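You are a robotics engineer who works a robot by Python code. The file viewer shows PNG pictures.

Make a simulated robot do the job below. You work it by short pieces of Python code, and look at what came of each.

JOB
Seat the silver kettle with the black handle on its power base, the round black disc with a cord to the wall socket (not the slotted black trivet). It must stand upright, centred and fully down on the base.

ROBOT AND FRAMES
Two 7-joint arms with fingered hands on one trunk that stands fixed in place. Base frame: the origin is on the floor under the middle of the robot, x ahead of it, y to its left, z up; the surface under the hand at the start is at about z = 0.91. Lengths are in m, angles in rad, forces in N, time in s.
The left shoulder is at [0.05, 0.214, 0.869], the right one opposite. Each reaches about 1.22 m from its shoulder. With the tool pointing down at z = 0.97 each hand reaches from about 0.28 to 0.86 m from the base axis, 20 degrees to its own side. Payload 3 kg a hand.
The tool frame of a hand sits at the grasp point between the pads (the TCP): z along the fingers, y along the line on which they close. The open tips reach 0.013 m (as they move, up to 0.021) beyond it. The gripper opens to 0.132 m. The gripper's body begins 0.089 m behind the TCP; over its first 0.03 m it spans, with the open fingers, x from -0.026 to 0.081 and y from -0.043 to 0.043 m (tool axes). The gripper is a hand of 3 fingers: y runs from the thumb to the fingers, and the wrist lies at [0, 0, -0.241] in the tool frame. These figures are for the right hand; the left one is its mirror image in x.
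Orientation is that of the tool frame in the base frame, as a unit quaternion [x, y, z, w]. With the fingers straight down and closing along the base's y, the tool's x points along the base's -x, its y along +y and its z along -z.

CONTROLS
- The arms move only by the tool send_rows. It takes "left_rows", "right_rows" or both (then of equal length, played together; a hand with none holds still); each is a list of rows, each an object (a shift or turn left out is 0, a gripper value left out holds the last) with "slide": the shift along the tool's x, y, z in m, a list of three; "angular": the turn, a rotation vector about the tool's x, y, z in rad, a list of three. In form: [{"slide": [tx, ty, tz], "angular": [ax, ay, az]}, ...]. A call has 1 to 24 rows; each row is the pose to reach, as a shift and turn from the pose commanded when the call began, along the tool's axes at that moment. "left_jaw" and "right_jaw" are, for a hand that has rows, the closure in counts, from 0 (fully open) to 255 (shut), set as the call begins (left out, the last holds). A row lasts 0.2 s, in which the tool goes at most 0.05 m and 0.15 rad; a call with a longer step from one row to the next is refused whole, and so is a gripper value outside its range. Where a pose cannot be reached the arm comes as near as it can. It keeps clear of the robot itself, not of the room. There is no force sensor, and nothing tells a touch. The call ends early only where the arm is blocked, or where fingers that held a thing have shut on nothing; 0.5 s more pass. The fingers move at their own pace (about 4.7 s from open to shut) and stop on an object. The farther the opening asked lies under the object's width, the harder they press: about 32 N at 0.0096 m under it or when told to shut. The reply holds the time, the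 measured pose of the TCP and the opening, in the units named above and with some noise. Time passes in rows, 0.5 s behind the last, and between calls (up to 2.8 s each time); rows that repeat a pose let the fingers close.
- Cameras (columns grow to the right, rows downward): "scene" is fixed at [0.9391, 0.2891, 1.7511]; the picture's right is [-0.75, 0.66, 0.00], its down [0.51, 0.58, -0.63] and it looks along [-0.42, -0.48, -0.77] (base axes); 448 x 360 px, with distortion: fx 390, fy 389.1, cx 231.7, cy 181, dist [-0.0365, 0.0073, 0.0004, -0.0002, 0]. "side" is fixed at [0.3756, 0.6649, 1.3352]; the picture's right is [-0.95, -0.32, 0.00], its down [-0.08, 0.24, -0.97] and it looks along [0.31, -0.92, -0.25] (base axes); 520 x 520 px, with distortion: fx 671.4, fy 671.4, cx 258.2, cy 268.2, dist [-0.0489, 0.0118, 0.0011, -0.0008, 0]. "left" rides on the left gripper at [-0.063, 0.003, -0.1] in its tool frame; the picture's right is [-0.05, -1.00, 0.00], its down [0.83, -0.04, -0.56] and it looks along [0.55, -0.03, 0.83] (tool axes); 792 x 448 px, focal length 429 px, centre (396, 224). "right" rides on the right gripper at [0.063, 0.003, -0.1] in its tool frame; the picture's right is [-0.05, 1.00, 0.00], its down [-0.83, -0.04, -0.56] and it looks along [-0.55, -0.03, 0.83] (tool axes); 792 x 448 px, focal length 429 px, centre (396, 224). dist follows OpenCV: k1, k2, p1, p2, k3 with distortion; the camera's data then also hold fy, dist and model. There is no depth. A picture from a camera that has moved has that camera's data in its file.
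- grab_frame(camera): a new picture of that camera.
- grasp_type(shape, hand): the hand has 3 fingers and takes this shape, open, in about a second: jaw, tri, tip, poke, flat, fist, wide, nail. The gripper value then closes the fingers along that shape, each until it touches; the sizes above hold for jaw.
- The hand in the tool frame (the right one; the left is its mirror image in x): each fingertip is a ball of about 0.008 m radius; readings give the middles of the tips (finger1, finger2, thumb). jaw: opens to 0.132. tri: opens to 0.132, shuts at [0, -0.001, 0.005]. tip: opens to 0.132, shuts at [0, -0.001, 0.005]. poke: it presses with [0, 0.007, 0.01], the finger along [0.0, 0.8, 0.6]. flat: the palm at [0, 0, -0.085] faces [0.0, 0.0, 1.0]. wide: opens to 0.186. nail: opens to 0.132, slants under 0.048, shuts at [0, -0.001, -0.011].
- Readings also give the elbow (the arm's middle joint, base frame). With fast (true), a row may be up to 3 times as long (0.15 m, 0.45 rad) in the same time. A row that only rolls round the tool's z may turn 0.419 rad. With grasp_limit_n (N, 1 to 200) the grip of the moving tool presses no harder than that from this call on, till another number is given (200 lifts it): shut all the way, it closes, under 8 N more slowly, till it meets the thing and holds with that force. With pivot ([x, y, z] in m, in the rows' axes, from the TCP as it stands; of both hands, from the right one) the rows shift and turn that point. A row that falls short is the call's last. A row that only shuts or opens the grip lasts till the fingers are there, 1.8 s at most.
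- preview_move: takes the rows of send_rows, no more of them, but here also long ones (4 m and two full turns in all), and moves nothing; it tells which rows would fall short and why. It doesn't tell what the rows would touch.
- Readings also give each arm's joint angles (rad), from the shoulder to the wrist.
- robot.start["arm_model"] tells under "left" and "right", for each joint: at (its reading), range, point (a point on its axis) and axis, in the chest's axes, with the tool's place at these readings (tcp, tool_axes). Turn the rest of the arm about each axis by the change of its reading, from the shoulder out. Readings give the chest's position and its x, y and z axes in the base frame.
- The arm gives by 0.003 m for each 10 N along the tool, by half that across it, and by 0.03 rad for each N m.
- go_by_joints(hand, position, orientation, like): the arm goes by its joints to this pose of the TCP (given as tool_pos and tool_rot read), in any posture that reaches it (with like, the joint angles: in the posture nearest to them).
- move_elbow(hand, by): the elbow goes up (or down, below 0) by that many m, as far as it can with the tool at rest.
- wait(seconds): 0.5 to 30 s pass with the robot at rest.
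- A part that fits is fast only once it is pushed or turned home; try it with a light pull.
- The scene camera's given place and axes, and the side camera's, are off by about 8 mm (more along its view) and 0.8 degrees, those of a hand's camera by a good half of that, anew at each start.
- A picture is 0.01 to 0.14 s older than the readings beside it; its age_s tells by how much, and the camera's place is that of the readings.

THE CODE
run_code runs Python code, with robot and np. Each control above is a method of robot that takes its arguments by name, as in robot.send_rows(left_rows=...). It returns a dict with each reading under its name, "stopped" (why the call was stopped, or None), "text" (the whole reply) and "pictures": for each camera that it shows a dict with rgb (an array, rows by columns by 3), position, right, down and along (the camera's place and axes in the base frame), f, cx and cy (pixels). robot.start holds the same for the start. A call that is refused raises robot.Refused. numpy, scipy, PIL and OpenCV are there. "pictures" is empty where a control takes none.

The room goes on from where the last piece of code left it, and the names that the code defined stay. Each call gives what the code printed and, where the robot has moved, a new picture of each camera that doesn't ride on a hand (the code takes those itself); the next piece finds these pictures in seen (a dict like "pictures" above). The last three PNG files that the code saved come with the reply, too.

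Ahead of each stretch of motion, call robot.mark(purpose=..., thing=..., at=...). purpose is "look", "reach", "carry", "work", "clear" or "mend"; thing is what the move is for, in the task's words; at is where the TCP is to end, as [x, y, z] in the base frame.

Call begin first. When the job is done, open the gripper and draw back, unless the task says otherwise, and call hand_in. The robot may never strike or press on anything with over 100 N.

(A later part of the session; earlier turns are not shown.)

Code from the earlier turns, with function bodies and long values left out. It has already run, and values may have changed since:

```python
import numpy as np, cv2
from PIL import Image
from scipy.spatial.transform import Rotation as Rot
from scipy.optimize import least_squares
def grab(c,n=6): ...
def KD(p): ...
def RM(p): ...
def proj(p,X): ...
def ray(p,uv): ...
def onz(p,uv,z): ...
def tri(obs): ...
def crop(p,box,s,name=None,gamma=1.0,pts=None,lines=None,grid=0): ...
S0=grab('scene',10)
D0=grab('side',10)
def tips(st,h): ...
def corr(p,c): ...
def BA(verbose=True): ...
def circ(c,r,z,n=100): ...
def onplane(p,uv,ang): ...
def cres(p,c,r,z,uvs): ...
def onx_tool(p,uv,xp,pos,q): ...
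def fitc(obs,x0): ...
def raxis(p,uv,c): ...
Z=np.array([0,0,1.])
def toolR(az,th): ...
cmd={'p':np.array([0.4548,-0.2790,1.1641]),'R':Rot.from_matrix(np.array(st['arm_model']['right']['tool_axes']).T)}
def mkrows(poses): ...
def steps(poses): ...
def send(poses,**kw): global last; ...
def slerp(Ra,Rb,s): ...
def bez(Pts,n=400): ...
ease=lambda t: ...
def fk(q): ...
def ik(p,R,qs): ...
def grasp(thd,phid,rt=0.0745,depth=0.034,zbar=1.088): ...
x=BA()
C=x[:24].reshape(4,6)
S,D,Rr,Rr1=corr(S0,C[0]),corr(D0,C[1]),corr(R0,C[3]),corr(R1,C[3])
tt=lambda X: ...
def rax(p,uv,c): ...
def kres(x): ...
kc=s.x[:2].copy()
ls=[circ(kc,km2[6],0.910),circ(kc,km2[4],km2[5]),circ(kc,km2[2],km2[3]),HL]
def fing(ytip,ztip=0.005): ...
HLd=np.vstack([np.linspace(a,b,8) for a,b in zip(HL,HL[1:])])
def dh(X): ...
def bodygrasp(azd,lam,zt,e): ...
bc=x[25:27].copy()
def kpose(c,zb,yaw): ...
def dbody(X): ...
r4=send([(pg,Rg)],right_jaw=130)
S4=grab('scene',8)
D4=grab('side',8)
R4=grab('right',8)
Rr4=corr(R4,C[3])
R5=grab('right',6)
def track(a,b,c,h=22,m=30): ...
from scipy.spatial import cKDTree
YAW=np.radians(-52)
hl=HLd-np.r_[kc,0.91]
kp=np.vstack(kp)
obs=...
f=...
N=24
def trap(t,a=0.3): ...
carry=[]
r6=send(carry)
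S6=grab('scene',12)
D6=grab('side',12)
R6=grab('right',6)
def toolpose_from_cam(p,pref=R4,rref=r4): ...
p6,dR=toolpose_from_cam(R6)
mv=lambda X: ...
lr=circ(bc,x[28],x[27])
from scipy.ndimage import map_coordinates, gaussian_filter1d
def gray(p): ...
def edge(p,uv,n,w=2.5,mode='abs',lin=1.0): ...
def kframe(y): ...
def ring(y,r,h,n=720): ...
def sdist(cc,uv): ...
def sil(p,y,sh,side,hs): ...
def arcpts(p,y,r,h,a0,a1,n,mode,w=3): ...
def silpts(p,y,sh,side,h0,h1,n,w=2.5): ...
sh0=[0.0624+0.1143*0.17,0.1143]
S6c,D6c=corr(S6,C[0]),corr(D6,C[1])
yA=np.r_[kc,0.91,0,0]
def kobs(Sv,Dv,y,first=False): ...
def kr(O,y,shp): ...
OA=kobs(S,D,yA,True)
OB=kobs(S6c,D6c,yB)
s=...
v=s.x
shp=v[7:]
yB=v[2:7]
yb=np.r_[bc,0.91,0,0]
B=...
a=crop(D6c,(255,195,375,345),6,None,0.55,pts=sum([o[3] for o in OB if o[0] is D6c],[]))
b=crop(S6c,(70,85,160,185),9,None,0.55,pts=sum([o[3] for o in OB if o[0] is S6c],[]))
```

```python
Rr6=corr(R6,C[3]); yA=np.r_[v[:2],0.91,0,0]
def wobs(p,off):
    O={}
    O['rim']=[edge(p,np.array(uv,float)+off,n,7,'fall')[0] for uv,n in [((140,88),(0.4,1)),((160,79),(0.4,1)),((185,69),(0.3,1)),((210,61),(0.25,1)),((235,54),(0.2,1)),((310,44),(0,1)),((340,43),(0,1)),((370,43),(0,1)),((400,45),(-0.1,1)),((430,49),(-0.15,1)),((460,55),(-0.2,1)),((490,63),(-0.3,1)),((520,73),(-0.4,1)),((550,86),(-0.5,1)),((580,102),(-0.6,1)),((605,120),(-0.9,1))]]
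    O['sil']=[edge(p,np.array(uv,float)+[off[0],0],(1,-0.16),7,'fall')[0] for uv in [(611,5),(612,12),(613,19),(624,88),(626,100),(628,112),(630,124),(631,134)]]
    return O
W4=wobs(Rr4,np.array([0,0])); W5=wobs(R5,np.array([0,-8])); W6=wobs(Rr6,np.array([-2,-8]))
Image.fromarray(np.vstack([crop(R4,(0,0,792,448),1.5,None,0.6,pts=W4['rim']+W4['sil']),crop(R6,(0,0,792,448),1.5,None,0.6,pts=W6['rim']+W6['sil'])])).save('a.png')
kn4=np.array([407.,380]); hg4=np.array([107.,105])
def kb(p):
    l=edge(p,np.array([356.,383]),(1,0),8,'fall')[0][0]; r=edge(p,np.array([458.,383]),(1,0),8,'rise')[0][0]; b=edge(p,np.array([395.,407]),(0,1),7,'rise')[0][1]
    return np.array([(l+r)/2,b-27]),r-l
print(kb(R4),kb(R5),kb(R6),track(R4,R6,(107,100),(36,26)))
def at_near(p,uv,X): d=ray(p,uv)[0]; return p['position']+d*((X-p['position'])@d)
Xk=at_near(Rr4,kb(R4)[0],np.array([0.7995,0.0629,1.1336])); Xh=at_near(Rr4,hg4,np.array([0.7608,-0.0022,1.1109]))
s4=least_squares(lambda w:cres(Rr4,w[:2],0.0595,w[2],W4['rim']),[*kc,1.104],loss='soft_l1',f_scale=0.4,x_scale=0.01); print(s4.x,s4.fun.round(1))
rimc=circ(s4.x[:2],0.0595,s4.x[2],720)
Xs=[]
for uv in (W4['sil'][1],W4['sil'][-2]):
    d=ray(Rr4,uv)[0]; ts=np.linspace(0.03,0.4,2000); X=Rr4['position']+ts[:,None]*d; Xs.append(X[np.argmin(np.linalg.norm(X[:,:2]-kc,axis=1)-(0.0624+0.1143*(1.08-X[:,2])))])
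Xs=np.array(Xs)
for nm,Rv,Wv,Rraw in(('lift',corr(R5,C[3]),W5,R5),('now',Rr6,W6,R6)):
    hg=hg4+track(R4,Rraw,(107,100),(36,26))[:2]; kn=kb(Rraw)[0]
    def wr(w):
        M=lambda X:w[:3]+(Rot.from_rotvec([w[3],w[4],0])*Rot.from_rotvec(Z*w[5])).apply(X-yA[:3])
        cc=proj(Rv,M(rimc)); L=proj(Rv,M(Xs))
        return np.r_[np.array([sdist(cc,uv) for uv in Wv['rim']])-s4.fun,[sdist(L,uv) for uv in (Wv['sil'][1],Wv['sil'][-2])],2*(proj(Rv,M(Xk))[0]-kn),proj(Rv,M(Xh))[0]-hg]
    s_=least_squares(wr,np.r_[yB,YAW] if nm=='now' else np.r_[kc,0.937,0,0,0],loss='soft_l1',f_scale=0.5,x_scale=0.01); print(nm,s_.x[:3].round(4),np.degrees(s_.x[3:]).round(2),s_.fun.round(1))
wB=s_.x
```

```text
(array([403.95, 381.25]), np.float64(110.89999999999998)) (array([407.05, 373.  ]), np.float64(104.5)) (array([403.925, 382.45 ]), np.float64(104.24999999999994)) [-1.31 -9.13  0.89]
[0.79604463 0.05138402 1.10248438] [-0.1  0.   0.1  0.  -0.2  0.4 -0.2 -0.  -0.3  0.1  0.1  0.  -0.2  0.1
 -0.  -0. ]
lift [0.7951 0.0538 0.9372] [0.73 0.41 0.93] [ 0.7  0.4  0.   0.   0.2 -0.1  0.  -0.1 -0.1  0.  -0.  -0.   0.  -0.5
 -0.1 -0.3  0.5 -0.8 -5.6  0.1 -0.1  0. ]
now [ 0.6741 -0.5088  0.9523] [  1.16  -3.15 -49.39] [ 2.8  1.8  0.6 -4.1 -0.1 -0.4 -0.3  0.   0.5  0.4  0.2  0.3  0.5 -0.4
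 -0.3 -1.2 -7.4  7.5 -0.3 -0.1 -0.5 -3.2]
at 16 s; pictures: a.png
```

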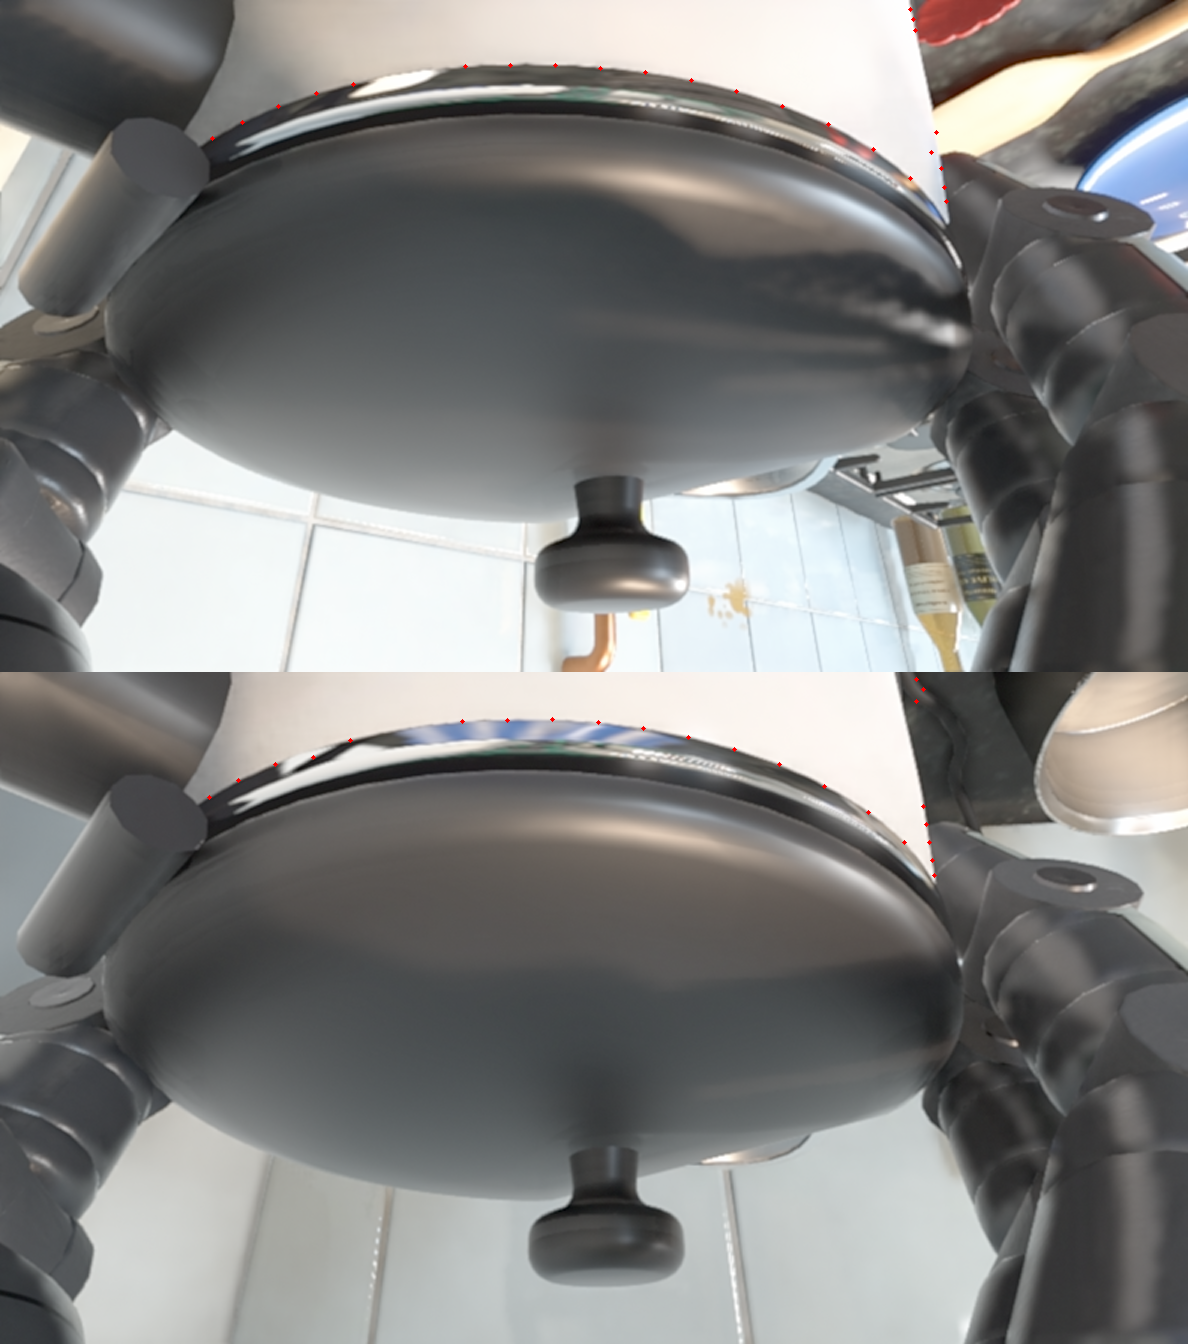

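```python
for W,p in((W4,R4),(W5,R5),(W6,R6)):
    W['sil']=[edge(p,np.array(uv,float),(1,-0.16),10,'fall')[0] for uv in [(604,5),(605,10),(626,122),(627,128)]]
    print(np.round(W['sil'],1).tolist())
def kb(p):
    l=edge(p,np.array([355.,380]),(1,0),4,'fall')[0][0]; r=edge(p,np.array([458.,383]),(1,0),5,'rise')[0][0]; b=edge(p,np.array([390.,406]),(0,1),4,'rise')[0][1]
    return np.array([r-52,b-26]),r-l
print(kb(R4),kb(R5),kb(R6))
Xk=at_near(Rr4,kb(R4)[0],np.array([0.7995,0.0629,1.1336]))
Xs=[]
for uv in (W4['sil'][1],W4['sil'][-2]):
    d=ray(Rr4,uv)[0]; ts=np.linspace(0.03,0.4,2000); X=Rr4['position']+ts[:,None]*d; Xs.append(X[np.argmin(np.linalg.norm(X[:,:2]-kc,axis=1)-(0.0624+0.1143*(1.08-X[:,2])))])
Xs=np.array(Xs)
far=lambda p,o:[edge(p,np.array(uv,float)+o,n,5,'rise')[0] for uv,n in[((130,293),(-0.6,1)),((170,314),(-0.4,1)),((210,328),(-0.3,1)),((260,340),(-0.15,1)),((320,347),(0,1)),((590,295),(0.25,1))]]
F4=far(R4,[0,0]); Xf=onz(Rr4,F4,1.111); nf=np.array([(-0.6,1),(-0.4,1),(-0.3,1),(-0.15,1),(0,1),(0.25,1)]); nf/=np.linalg.norm(nf,axis=1,keepdims=True)
for nm,Rv,Wv,Rraw in(('lift',corr(R5,C[3]),W5,R5),('now',Rr6,W6,R6)):
    hg=hg4+track(R4,Rraw,(107,100),(36,26))[:2]; kn=kb(Rraw)[0]; Fv=np.array(far(Rraw,[0,2]))
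    def wr(w):
        M=lambda X:w[:3]+(Rot.from_rotvec([w[3],w[4],0])*Rot.from_rotvec(Z*w[5])).apply(X-yA[:3])
        cc=proj(Rv,M(rimc)); L=proj(Rv,M(Xs))
        return np.r_[np.array([sdist(cc,uv) for uv in Wv['rim']])-s4.fun,[2*sdist(L,uv) for uv in (Wv['sil'][1],Wv['sil'][-2])],2*(proj(Rv,M(Xk))[0]-kn),proj(Rv,M(Xh))[0]-hg,((proj(Rv,M(Xf))-Fv)*nf).sum(1)]
    s_=least_squares(wr,np.r_[yB,YAW] if nm=='now' else np.r_[kc,0.937,0,0,0],loss='soft_l1',f_scale=0.5,x_scale=0.01); print(nm,s_.x[:3].round(4),np.degrees(s_.x[3:]).round(2),s_.fun.round(1))
wB=s_.x
s_=least_squares(lambda w:kr(OB,np.r_[w,wB[3:5]],shp),yB[:3],x_scale=0.01,loss='soft_l1',f_scale=0.3); print('fixed cams with that tilt',s_.x.round(4),s_.fun.std().round(2))
# base from the two fixed cameras only
s_=least_squares(lambda w:cres(D,w[:2],0.08,w[2],B['Ddark'][1])+cres(S,w[:2],0.08,w[2],B['Sdark'][1])+cres(S,w[:2],w[4],w[3],B['Sout'][1])+cres(D,w[:2],w[4],w[3],B['Dout'][1]),[*bc,0.924,0.933,0.09],x_scale=0.01); print('base fixed cams',s_.x.round(4),s_.fun.std().round(2))
```

```text
[[606.7, 4.6], [607.8, 9.6], [628.5, 121.6], [629.4, 127.6]]
[[604.8, 4.9], [605.8, 9.9], [627.6, 121.7], [628.4, 127.8]]
[[597.1, 6.1], [598.3, 11.1], [620.6, 122.9], [621.5, 128.9]]
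(array([407.4, 382.2]), np.float64(103.60000000000002)) (array([407.3 , 381.75]), np.float64(104.49999999999994)) (array([404.05, 383.4 ]), np.float64(104.25))
lift [0.7982 0.0551 0.9388] [ 1.21 -0.59  0.2 ] [ 0.3  0.1 -0.1 -0.1  0.1 -0.1  0.  -0.1 -0.   0.2  0.2  0.2  0.3 -0.2
  0.2 -0.2 -0.3  0.3  0.2 -0.4 -0.3 -1.9  0.   0.2  0.1 -0.1 -0.3  1.1]
now [ 0.668  -0.5146  0.9515] [ -0.28  -1.54 -51.63] [ 0.2  0.1 -0.3 -4.4 -0.1 -0.  -0.   0.2  0.6  0.4  0.1  0.1  0.4 -0.3
  0.3  0.4 -0.3  1.3  1.7 -7.8 -0.2 -3.5 -0.1  0.1  1.3  0.2 -0.3  0.3]
fixed cams with that tilt [ 0.6663 -0.5148  0.9485] 0.52
base fixed cams [ 0.662  -0.5115  0.9258  0.9324  0.09  ] 0.19
at 16 s; pictures: none, as the robot has not moved
```

```python
print('moved at grasp?',track(D0,D4,(116,452),14),track(D0,D4,(107,378),14),track(D0,D4,(66,298),(9,6)),track(S0,S4,(203,294),8))
def oncone(p,uv,y):
    d=ray(p,uv)[0]; ts=np.linspace(0.3,1.6,26000); X=p['position']+ts[:,None]*d
    g=np.linalg.norm(X[:,:2]-y[:2],axis=1)-(shp[0]+0.0005-shp[1]*(X[:,2]-y[2])); return X[np.argmax(g<0)]
G=np.array([oncone(D,uv,yA) for uv in[(96.5,371),(116.3,365.7),(128.8,460.3),(106.3,468.5)]]); print((G-yA[:3]).round(4))
Mw=lambda w,X:w[:3]+(Rot.from_rotvec([w[3],w[4],0])*Rot.from_rotvec(Z*w[5])).apply(X-yA[:3])
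gD=np.array([(301.6,240.7),(314.9,241.1),(313.6,303.5),(298.4,302.4)]); gS=np.array([(116.9,118.5),(124.1,114.7),(135.5,146.4),(128,151.7)])
def jr(w,ww): return np.r_[np.array(kr(OB,w[:5],shp))/0.6,(proj(D,Mw(w,G))-gD).ravel()/0.4,(proj(S,Mw(w,G))-gS).ravel()/0.4,wr(w)*ww]
for ww in (0,0.2,1):
    s_=least_squares(lambda w:jr(w,ww),np.r_[yB,YAW],x_scale=0.01,loss='soft_l1'); print(ww,s_.x[:3].round(4),np.degrees(s_.x[3:]).round(2),round(s_.cost,1))
    print((proj(D,Mw(s_.x,G))-gD).round(1).tolist(),(proj(S,Mw(s_.x,G))-gS).round(1).tolist())
T6=tips(r6,'right'); print(proj(S,T6).round(1),proj(D,T6).round(1))
a=crop(D6,(275,180,335,240),12,None,0.55,pts=proj(D,T6[:2])); b=crop(S6,(85,80,130,125),16,None,0.55,pts=proj(S,T6[:2]))
Image.fromarray(np.hstack([a,b])).save('a.png')
```

```text
moved at grasp? [ 0.01 -0.04  1.  ] [ 0.02 -0.02  1.  ] [0.02 0.06 0.98] [-0.1   0.07  0.89]
[[-0.0494  0.0441  0.1465]
 [-0.0617  0.0242  0.1463]
 [-0.0727  0.0287  0.0366]
 [-0.0582  0.0522  0.0369]]
0 [ 0.6644 -0.516   0.9492] [ -1.15  -0.31 -51.51] 16.0
[[-0.2, 0.0], [-0.1, 0.3], [0.4, -0.2], [0.1, -0.1]] [[0.0, 0.8], [0.3, -0.0], [0.4, 0.3], [-0.2, 0.5]]
0.2 [ 0.6643 -0.5154  0.949 ] [ -0.51  -0.2  -51.42] 34.5
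[[-0.1, -0.4], [-0.0, -0.2], [0.5, -0.5], [0.2, -0.5]] [[-0.3, 0.5], [0.0, -0.4], [0.4, 0.1], [-0.2, 0.3]]
1 [ 0.6651 -0.5149  0.9509] [ -0.35  -0.71 -51.78] 83.2
[[0.0, -1.6], [0.0, -1.2], [-0.1, -1.5], [-0.3, -1.6]] [[-0.4, -0.2], [-0.0, -0.9], [0.1, -0.1], [-0.6, -0.0]]
[[112.2 110.9]
 [102.4 110.2]
 [ 99.   80.4]] [[299.5 224.4]
 [289.3 217.5]
 [333.8 211.5]]
at 16 s; pictures: a.png
```

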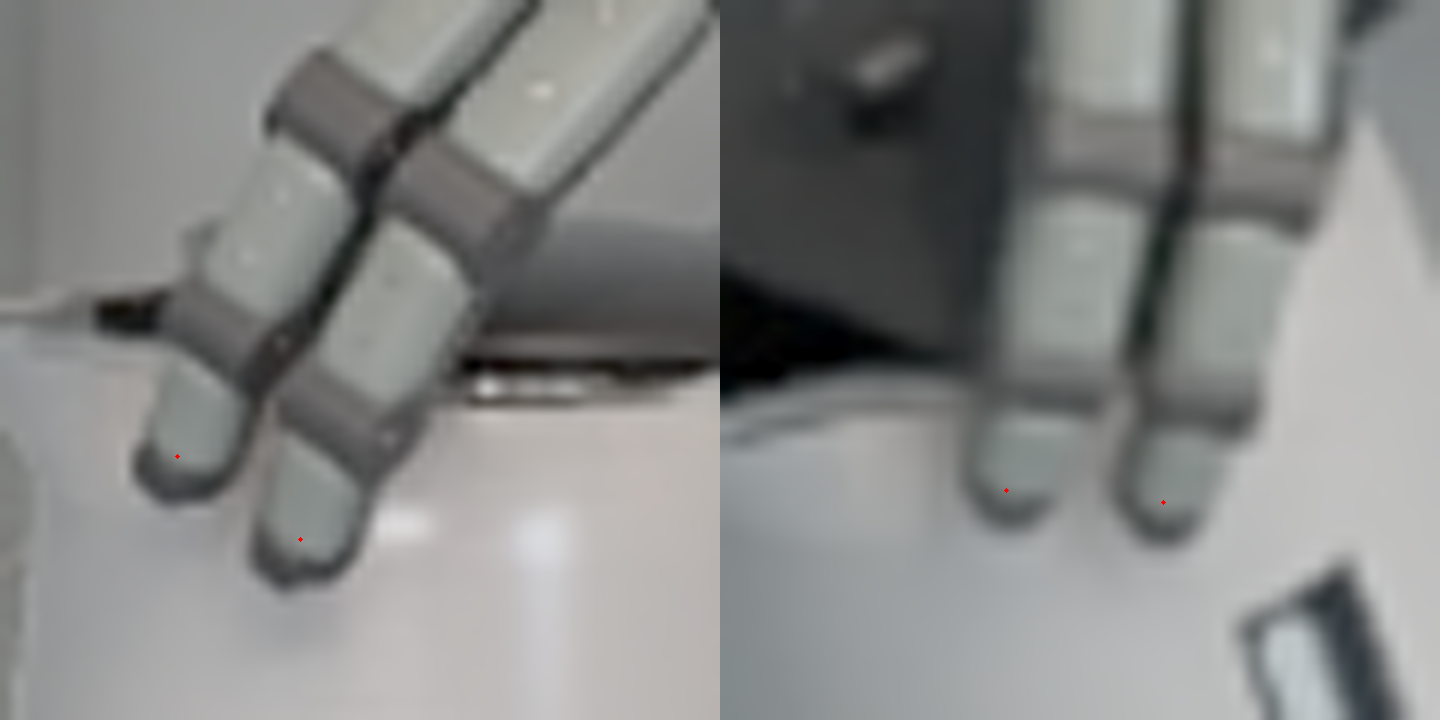

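```python
b0=np.array([0.6644,-0.5157,0.9492]); b1=np.array([0.662,-0.5117,0.9492-0.0302]); rv=np.radians([0.8,0.3,0])
p0,Rc0=cmd['p'].copy(),cmd['R']; down=[]
for sxy,sz in[(0.35,0.12),(0.8,0.32),(1,0.52),(1,0.68),(1,0.81),(1,0.92),(1,1)]:
    dr=Rot.from_rotvec(rv*sxy); down.append((b0+(b1-b0)*[sxy,sxy,sz]+dr.apply(p0-b0),dr*Rc0))
robot.mark(purpose='carry',thing='silver kettle with the black handle',at=down[-1][0].round(4).tolist())
r7=send(down)
S7=corr(grab('scene',12),C[0]);D7=corr(grab('side',12),C[1]);R7=grab('right',6)
print('hinge',track(R6,R7,(106,91),30),'knob',track(R6,R7,(404,380),(58,32)))
def fitk(Sv,Dv,y0):
    O=kobs(Sv,Dv,y0)
    gD_=gD+np.array([track(D6,Dv,c,(9,7))[:2] for c in[(308,245),(308,245),(306,297),(306,297)]])
    gS_=gS+np.array([track(S6,Sv,c,(5,4),14)[:2] for c in[(122,120),(122,120),(130,146),(130,146)]])
    s_=least_squares(lambda w:np.r_[np.array(kr(O,w[:5],shp))/0.6,(proj(D,Mw(w,G))-gD_).ravel()/0.4,(proj(S,Mw(w,G))-gS_).ravel()/0.4],np.r_[y0,YAW],x_scale=0.01,loss='soft_l1')
    print('kettle foot',s_.x[:3].round(4),'tilt,yaw',np.degrees(s_.x[3:]).round(2),round(s_.cost,1)); return s_.x
w7=fitk(S7,D7,np.array([0.662,-0.5117,0.924,0,0]))
crop(D7,(250,190,410,355),7,'a.png',0.55)
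crop(S7,(60,70,190,190),9,'b.png',0.55);
```

```text
stopped None t 17.9 pos [0.6569, -0.5088, 1.1086] cmd [ 0.6564 -0.5092  1.1041] roterr(deg, base) [-0.15 -0.19  0.13] open 0.1113 tips [[0.012, 0.0619, 0.0058], [-0.0116, 0.0631, 0.0063], [-0.0001, -0.0662, 0.0049]] q [0.3, 0.127, 0.14, 0.316, -0.229, 0.342, -1.614] elbow [0.3089, -0.3767, 1.4225]
hinge [-1.29  5.92  0.99] knob [ 1.   -2.47  0.99]
kettle foot [ 0.6634 -0.5143  0.9256] tilt,yaw [ -0.66  -0.14 -51.5 ] 14.1
at 18 s; pictures: scene, side, a.png, b.png
```

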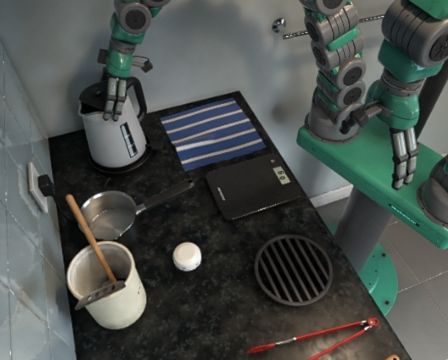

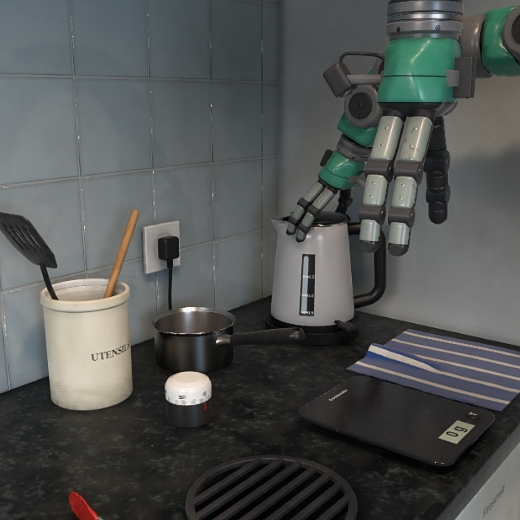

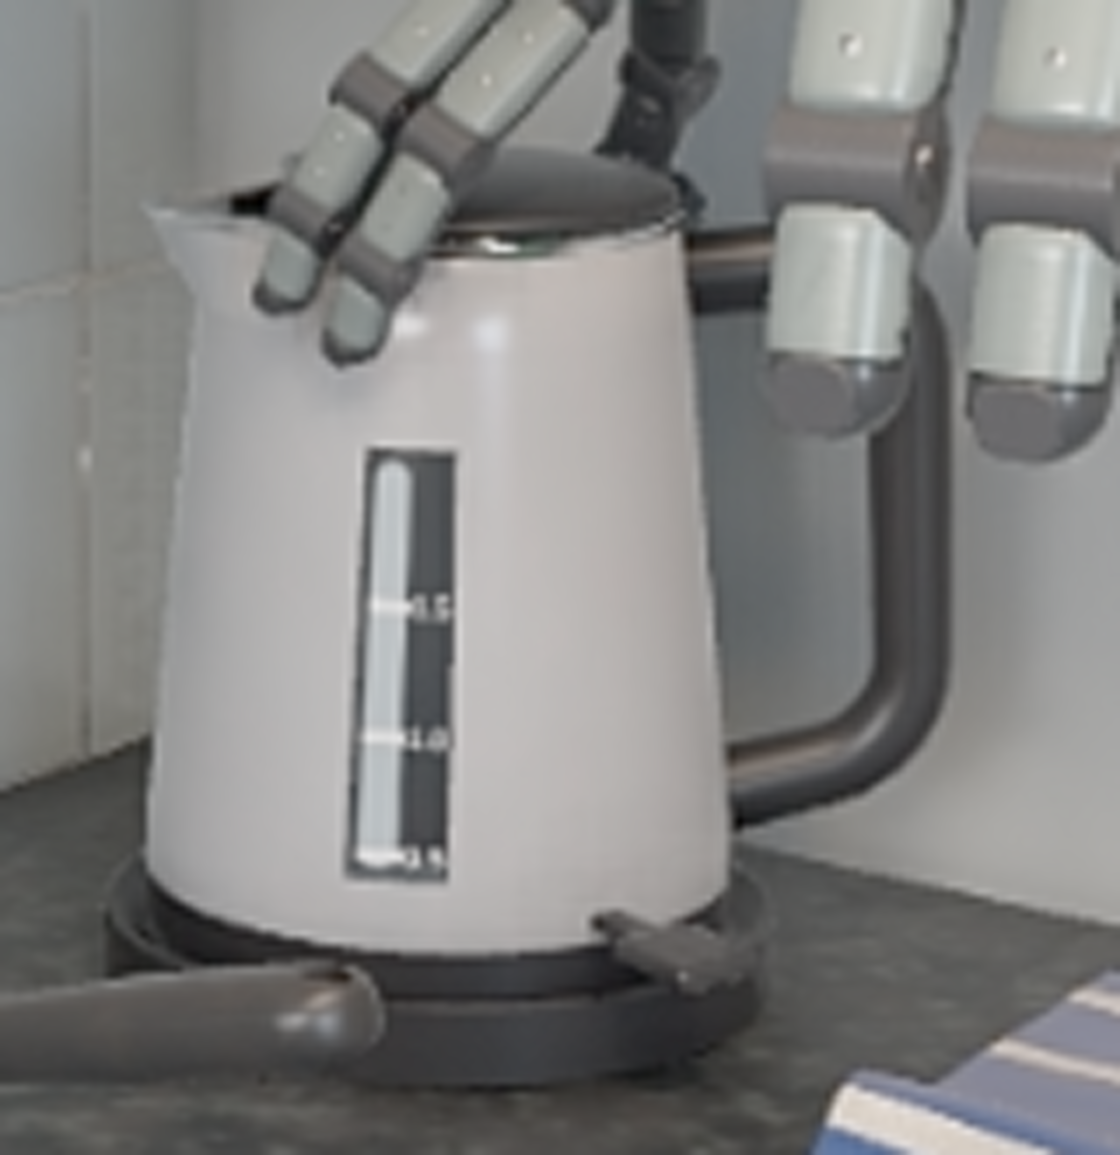

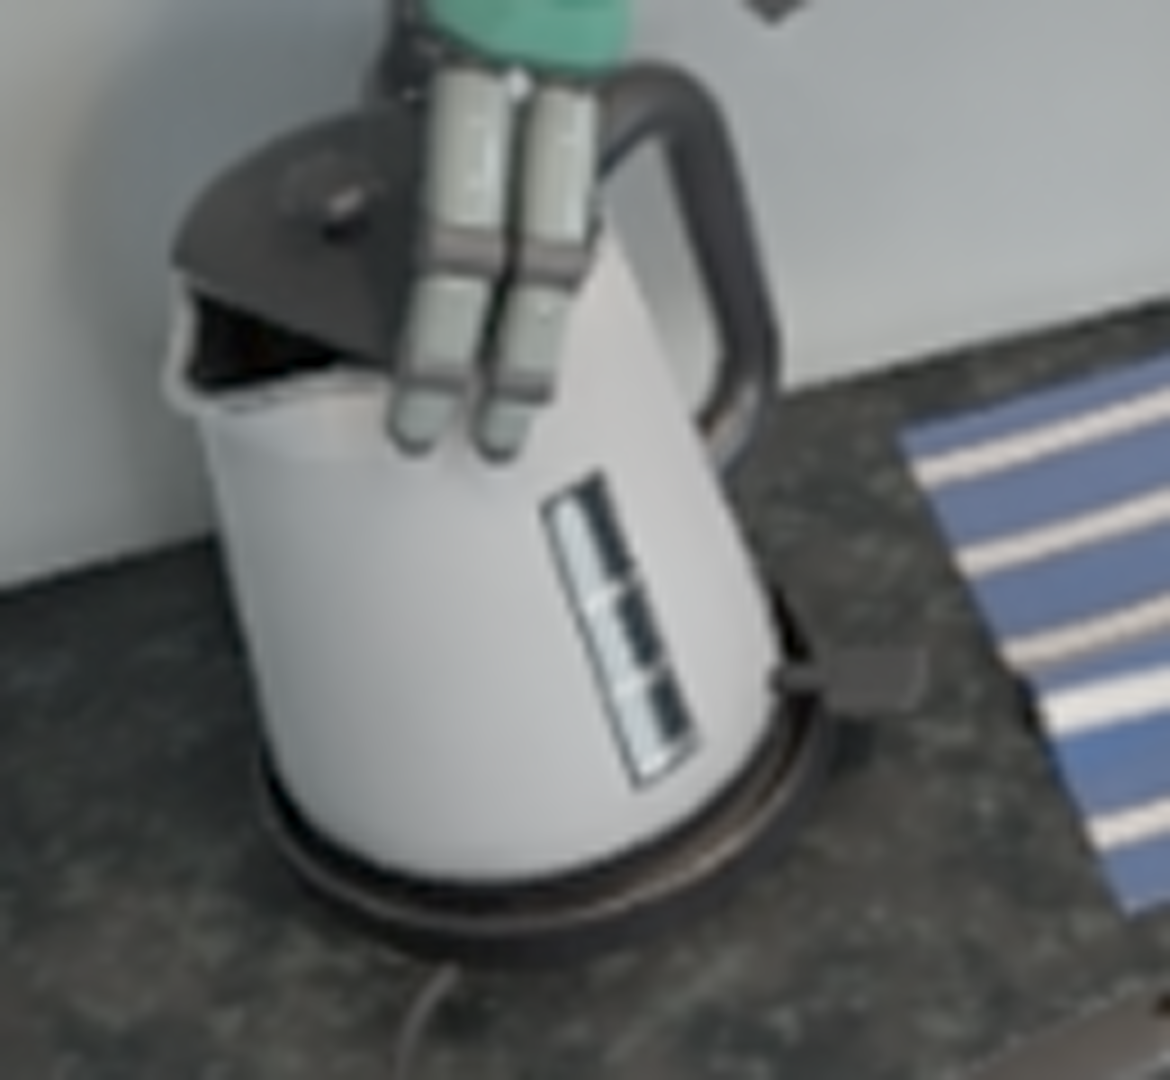

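```python
g=gray(D)
print('side profile u=305..320'); print([(vv,int(255*g[vv,306:319].mean())) for vv in range(298,314)]); print([(vv,int(255*g[vv,310:320].mean())) for vv in range(329,349)])
print('now',[(vv,int(255*gray(D7)[vv,310:320].mean())) for vv in range(321,349)])
bb=np.array([0.662,-0.5117])
def prof(p,a0,a1,r,zs,c=bb):
    ac=np.arctan2(*(p['position'][:2]-c)[::-1]); A=ac+np.radians(np.linspace(a0,a1,60)); out=[]
    for z in zs:
        uv=proj(p,np.c_[c[0]+r*np.cos(A),c[1]+r*np.sin(A),np.full(60,z)]); out.append(map_coordinates(gray(p),uv[:,::-1].T,order=3).mean()*255)
    return [(round(float(z),4),round(float(o),1)) for z,o in zip(zs,out)]
print('wrist far wall r=.080',prof(Rr,160,200,0.080,np.arange(0.918,0.9305,0.0005),np.array([0.662,-0.5127])))
print('side far wall r=.080',prof(D,160,200,0.080,np.arange(0.919,0.9415,0.001)))
Rr7=corr(R7,C[3]); W7=wobs(R7,np.array([-2,-3])); W7['sil']=[edge(R7,np.array(uv,float),(1,-0.16),12,'fall')[0] for uv in [(602,5),(603,10),(624,122),(625,128)]]
print(np.round(W7['sil'],1).tolist(),kb(R7),track(R4,R7,(107,100),(36,26)))
Rv,Wv=Rr7,W7; hg=hg4+track(R4,R7,(107,100),(36,26))[:2]; kn=kb(R7)[0]; Fv=np.array(far(R7,[0,0]))
s_=least_squares(wr,w7,loss='soft_l1',f_scale=0.5,x_scale=0.01); print(s_.x[:3].round(4),np.degrees(s_.x[3:]).round(2),s_.fun.round(1))
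print(toolpose_from_cam(R7)[0],np.degrees((toolpose_from_cam(R7)[1]*Rot.from_rotvec(-Z*YAW)).as_rotvec()))
Image.fromarray(np.vstack([crop(R4,(0,0,792,448),1.5,None,0.6),crop(R7,(0,0,792,448),1.5,None,0.6)])).save('a.png')
def boost(p,k): q=dict(p); q['rgb']=p['rgb']*k; return q
Image.fromarray(np.vstack([crop(boost(D,2.5),(255,295,370,350),12,None,0.8,grid=10),crop(boost(D7,2.5),(255,295,370,350),12,None,0.8,grid=10)])).save('b.png')
crop(boost(D,2.5),(5,430,175,515),8,'c.png',0.8,grid=10,lines=[proj(D,circ(yA,0.074,0.91)),proj(D,circ(yA,0.078,0.91))]);
```

```text
side profile u=305..320
[(298, 97), (299, 95), (300, 79), (301, 57), (302, 35), (303, 33), (304, 33), (305, 32), (306, 32), (307, 33), (308, 30), (309, 18), (310, 43), (311, 42), (312, 42), (313, 41)]
[(329, 28), (330, 27), (331, 26), (332, 25), (333, 26), (334, 21), (335, 17), (336, 17), (337, 18), (338, 17), (339, 17), (340, 17), (341, 17), (342, 17), (343, 16), (344, 16), (345, 7), (346, 16), (347, 20), (348, 20)]
now [(321, 134), (322, 131), (323, 127), (324, 126), (325, 112), (326, 45), (327, 14), (328, 16), (329, 17), (330, 16), (331, 15), (332, 10), (333, 24), (334, 27), (335, 18), (336, 18), (337, 18), (338, 18), (339, 18), (340, 18), (341, 18), (342, 17), (343, 17), (344, 17), (345, 9), (346, 16), (347, 20), (348, 20)]
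wrist far wall r=.080 [(0.918, 37.7), (0.9185, 37.1), (0.919, 36.4), (0.9195, 35.8), (0.92, 35.3), (0.9205, 35.1), (0.921, 35.4), (0.9215, 35.9), (0.922, 36.3), (0.9225, 35.5), (0.923, 32.7), (0.9235, 28.8), (0.924, 27.2), (0.9245, 31.4), (0.925, 42.3), (0.9255, 57.7), (0.926, 73.9), (0.9265, 87.6), (0.927, 96.8), (0.9275, 101.2), (0.928, 102.2), (0.9285, 101.5), (0.929, 100.5), (0.9295, 99.6), (0.93, 99.1)]
side far wall r=.080 [(0.919, 42.2), (0.92, 42.0), (0.921, 43.4), (0.922, 45.3), (0.923, 42.0), (0.924, 31.1), (0.925, 21.2), (0.926, 21.2), (0.927, 27.2), (0.928, 31.2), (0.929, 31.6), (0.93, 31.2), (0.931, 31.0), (0.932, 30.9), (0.933, 30.8), (0.934, 30.6), (0.935, 30.8), (0.936, 31.3), (0.937, 33.1), (0.938, 37.4), (0.939, 44.1), (0.94, 51.9), (0.941, 59.2)]
[[597.4, 5.7], [598.6, 10.7], [620.4, 122.6], [621.3, 128.6]] (array([404.25, 380.25]), np.float64(103.05000000000001)) [-2.25 -3.17  0.91]
[ 0.6629 -0.5123  0.9261] [  0.17  -0.37 -51.64] [ 0.  -0.1 -0.3 -3.9 -0.1  0.4  0.3  0.5  0.6  0.3  0.   0.   0.  -0.3
 -0.1  0.1 -0.2  0.1  1.5 -4.  -0.2 -1.3 -0.2  0.   1.1  0.7 -0.6  2. ]
[ 0.65631187 -0.50809828  1.10992352] [ 0.99802665 -0.03631088  0.22307813]
at 18 s; pictures: a.png, b.png, c.png
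```

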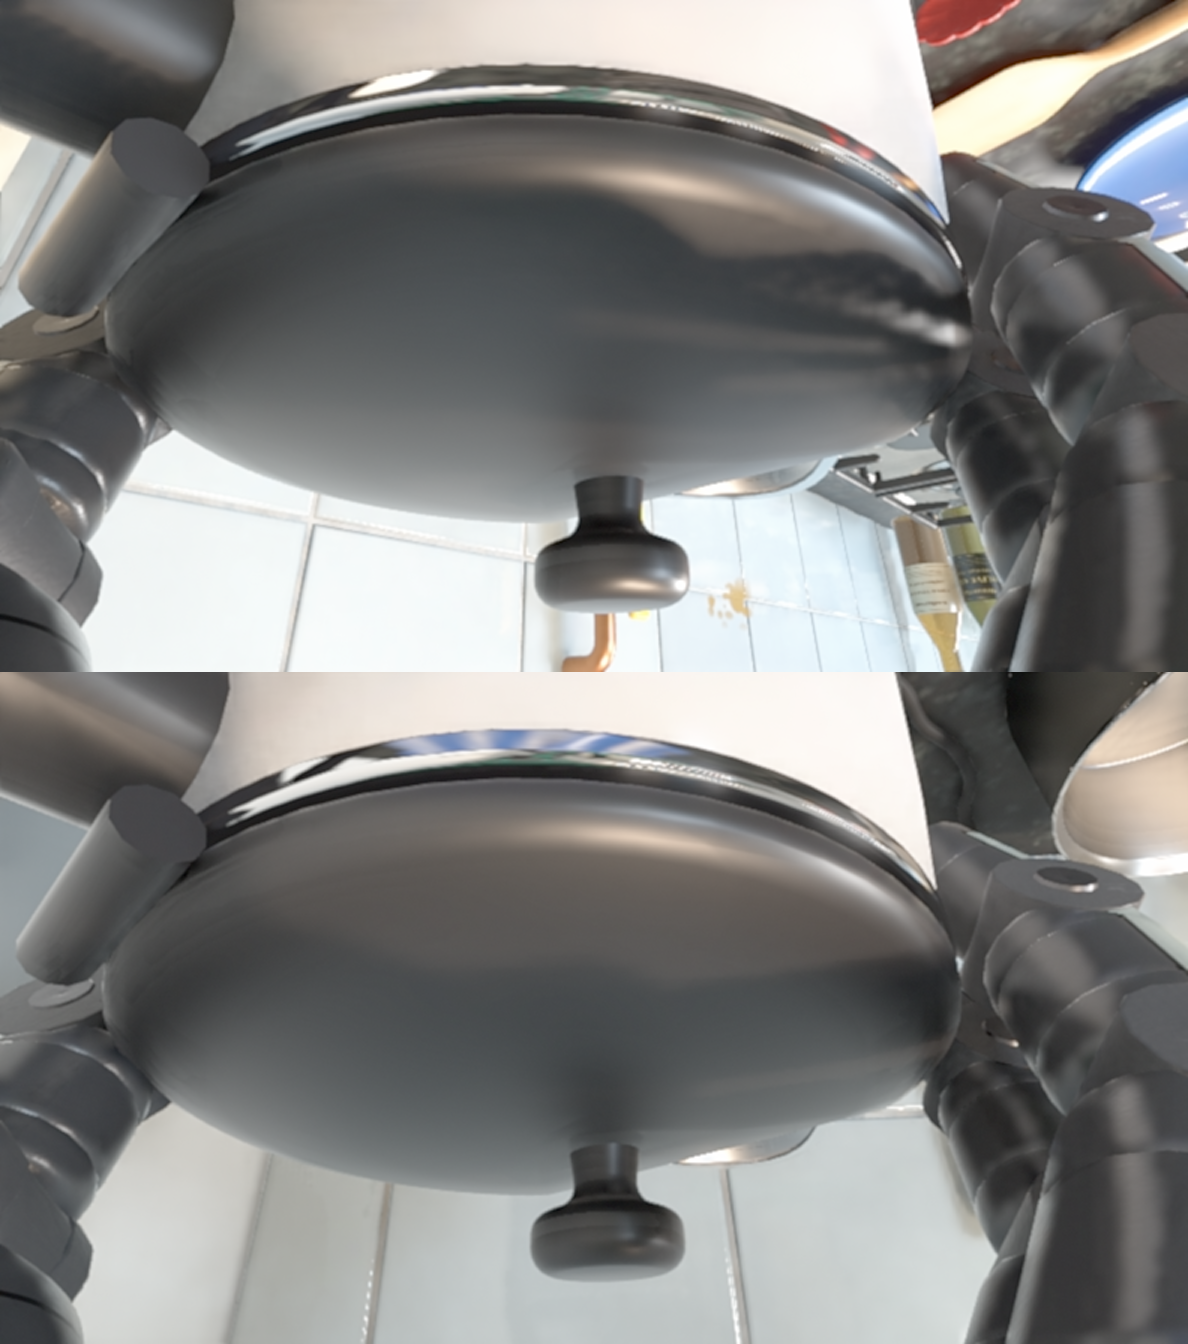

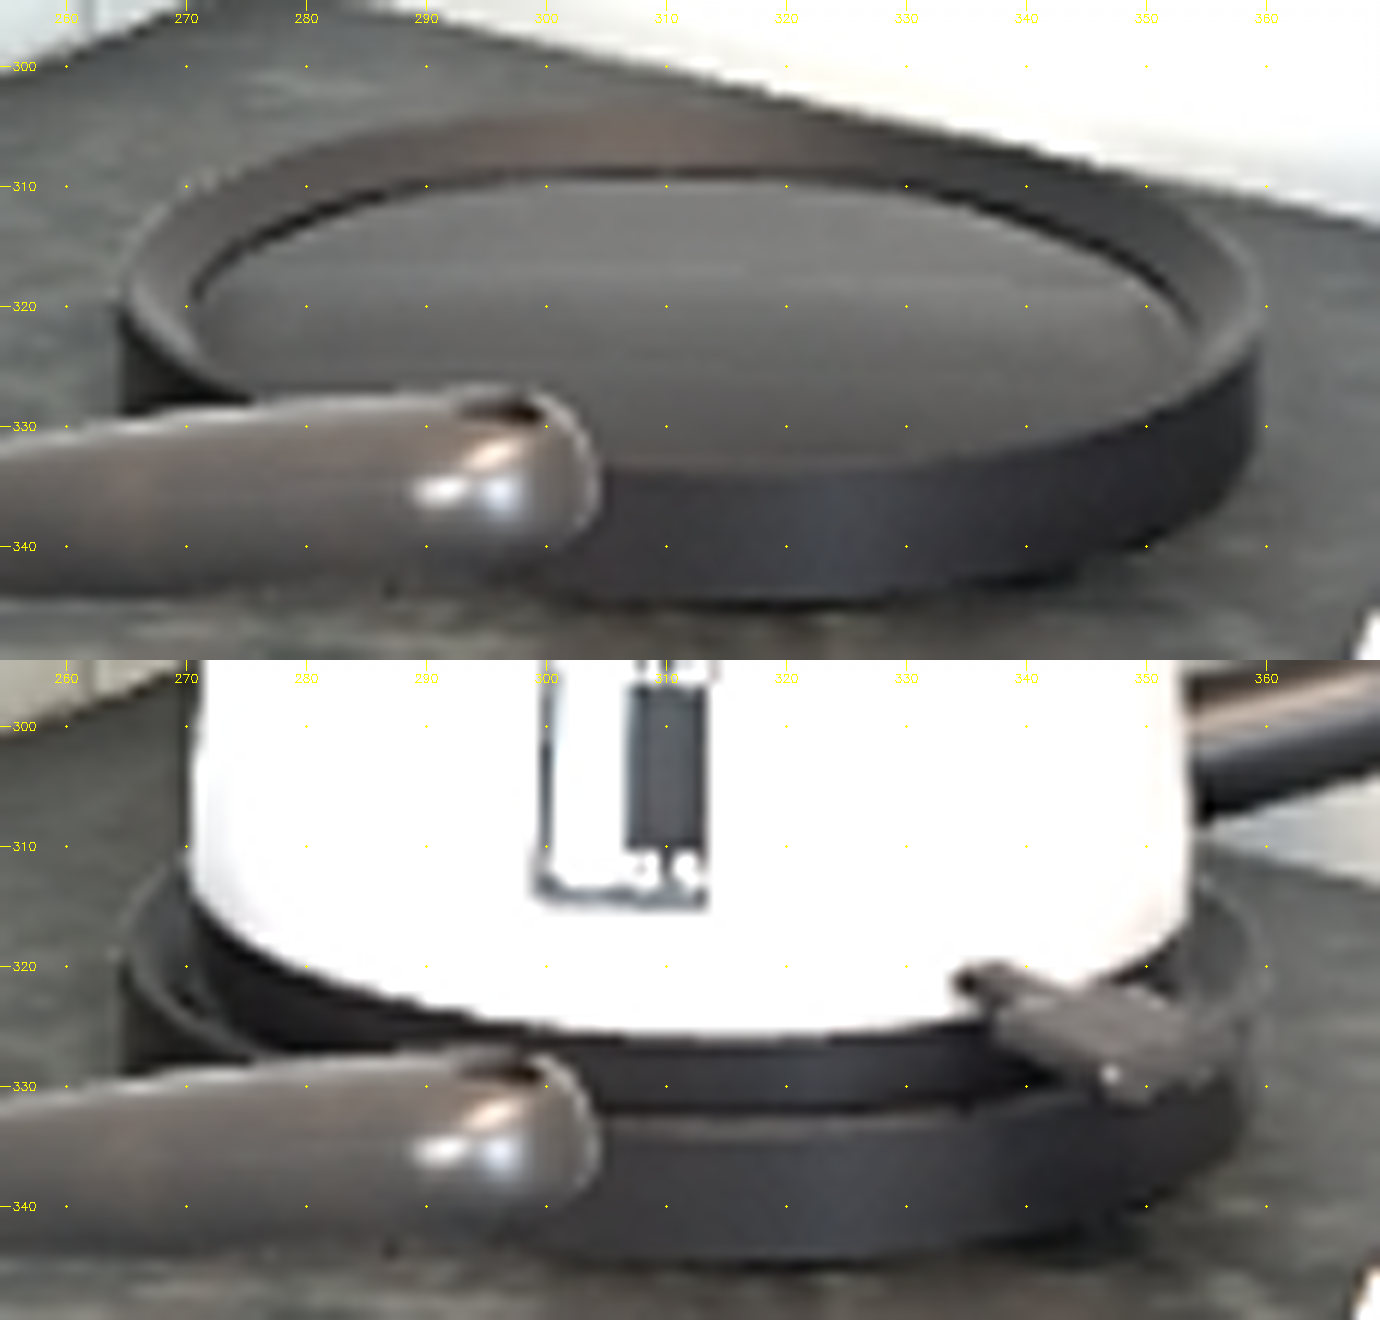

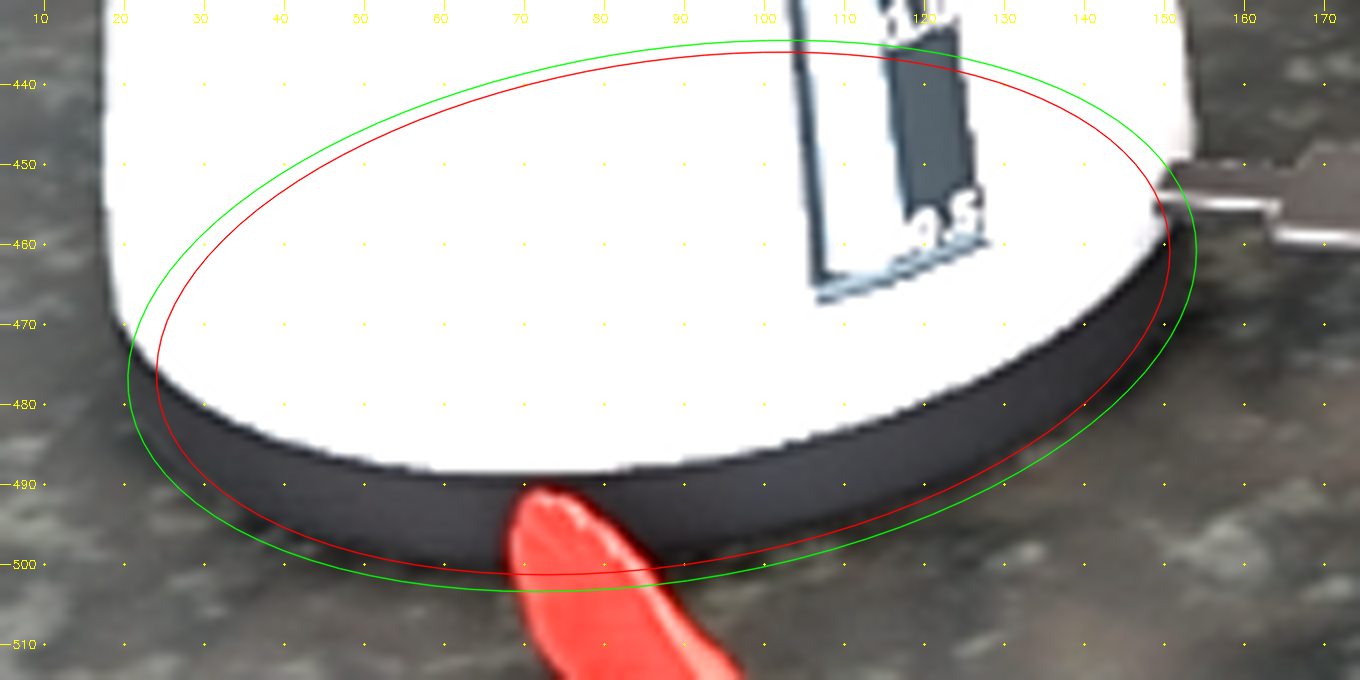

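```python
p0,Rc0=cmd['p'].copy(),cmd['R']
pback=np.array([0.53,-0.42,1.22])
robot.mark(purpose='clear',thing='silver kettle with the black handle',at=pback.tolist())
r8=send([(p0+Z*h,Rc0) for h in (0.002,0.0035,0.004,0.0045)],right_jaw=45)
if r8['right_opening']>0.135:
    p0=cmd['p'].copy(); f=bez([p0,p0-Rc0.apply([0,0,0.08]),p0-Rc0.apply([0,0,0.125]),pback]); N=9
    r9=send([(f(ease(i/N)),Rc0) for i in range(1,N+1)])
S9=corr(grab('scene',12),C[0]);D9=corr(grab('side',12),C[1]);R9=corr(grab('right',10),C[3])
w9=fitk(S9,D9,np.array([0.662,-0.5117,0.924,0,0]))
print('shift on release',track(D7,D9,(308,259),(9,7)),track(D7,D9,(306,310),(9,7)),track(S7,S9,(127,140),(10,16),8))
crop(D9,(250,190,410,355),7,'a.png',0.55)
crop(S9,(60,60,190,190),9,'b.png',0.55)
crop(R9,(0,0,792,448),2,'c.png',0.55,grid=20);
```

```text
stopped None t 19.2 pos [0.6583, -0.5086, 1.1088] cmd [ 0.6564 -0.5092  1.1086] roterr(deg, base) [-0.26 -0.17  0.1 ] open 0.1393 tips [[0.0118, 0.0831, 0.0], [-0.0112, 0.0836, 0.0004], [-0.0004, -0.0847, -0.0008]] q [0.3, 0.127, 0.14, 0.316, -0.23, 0.34, -1.614] elbow [0.3072, -0.3787, 1.4216]
stopped None t 21.6 pos [0.5298, -0.4204, 1.2191] cmd [ 0.53 -0.42  1.22] roterr(deg, base) [-0.06  0.02 -0.1 ] open 0.1534 tips [[0.0115, 0.0841, -0.001], [-0.0123, 0.0853, -0.001], [0.0004, -0.0861, -0.0034]] q [0.279, -0.003, 0.098, 0.367, -0.211, 0.408, -1.517] elbow [0.1697, -0.3053, 1.4885]
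kettle foot [ 0.6632 -0.5147  0.9253] tilt,yaw [-6.400e-01 -3.000e-02 -5.163e+01] 15.0
shift on release [-0.05  0.03  1.  ] [0.06 0.02 0.99] [-0.04  0.08  0.99]
at 22 s; pictures: scene, side, a.png, b.png, c.png
```

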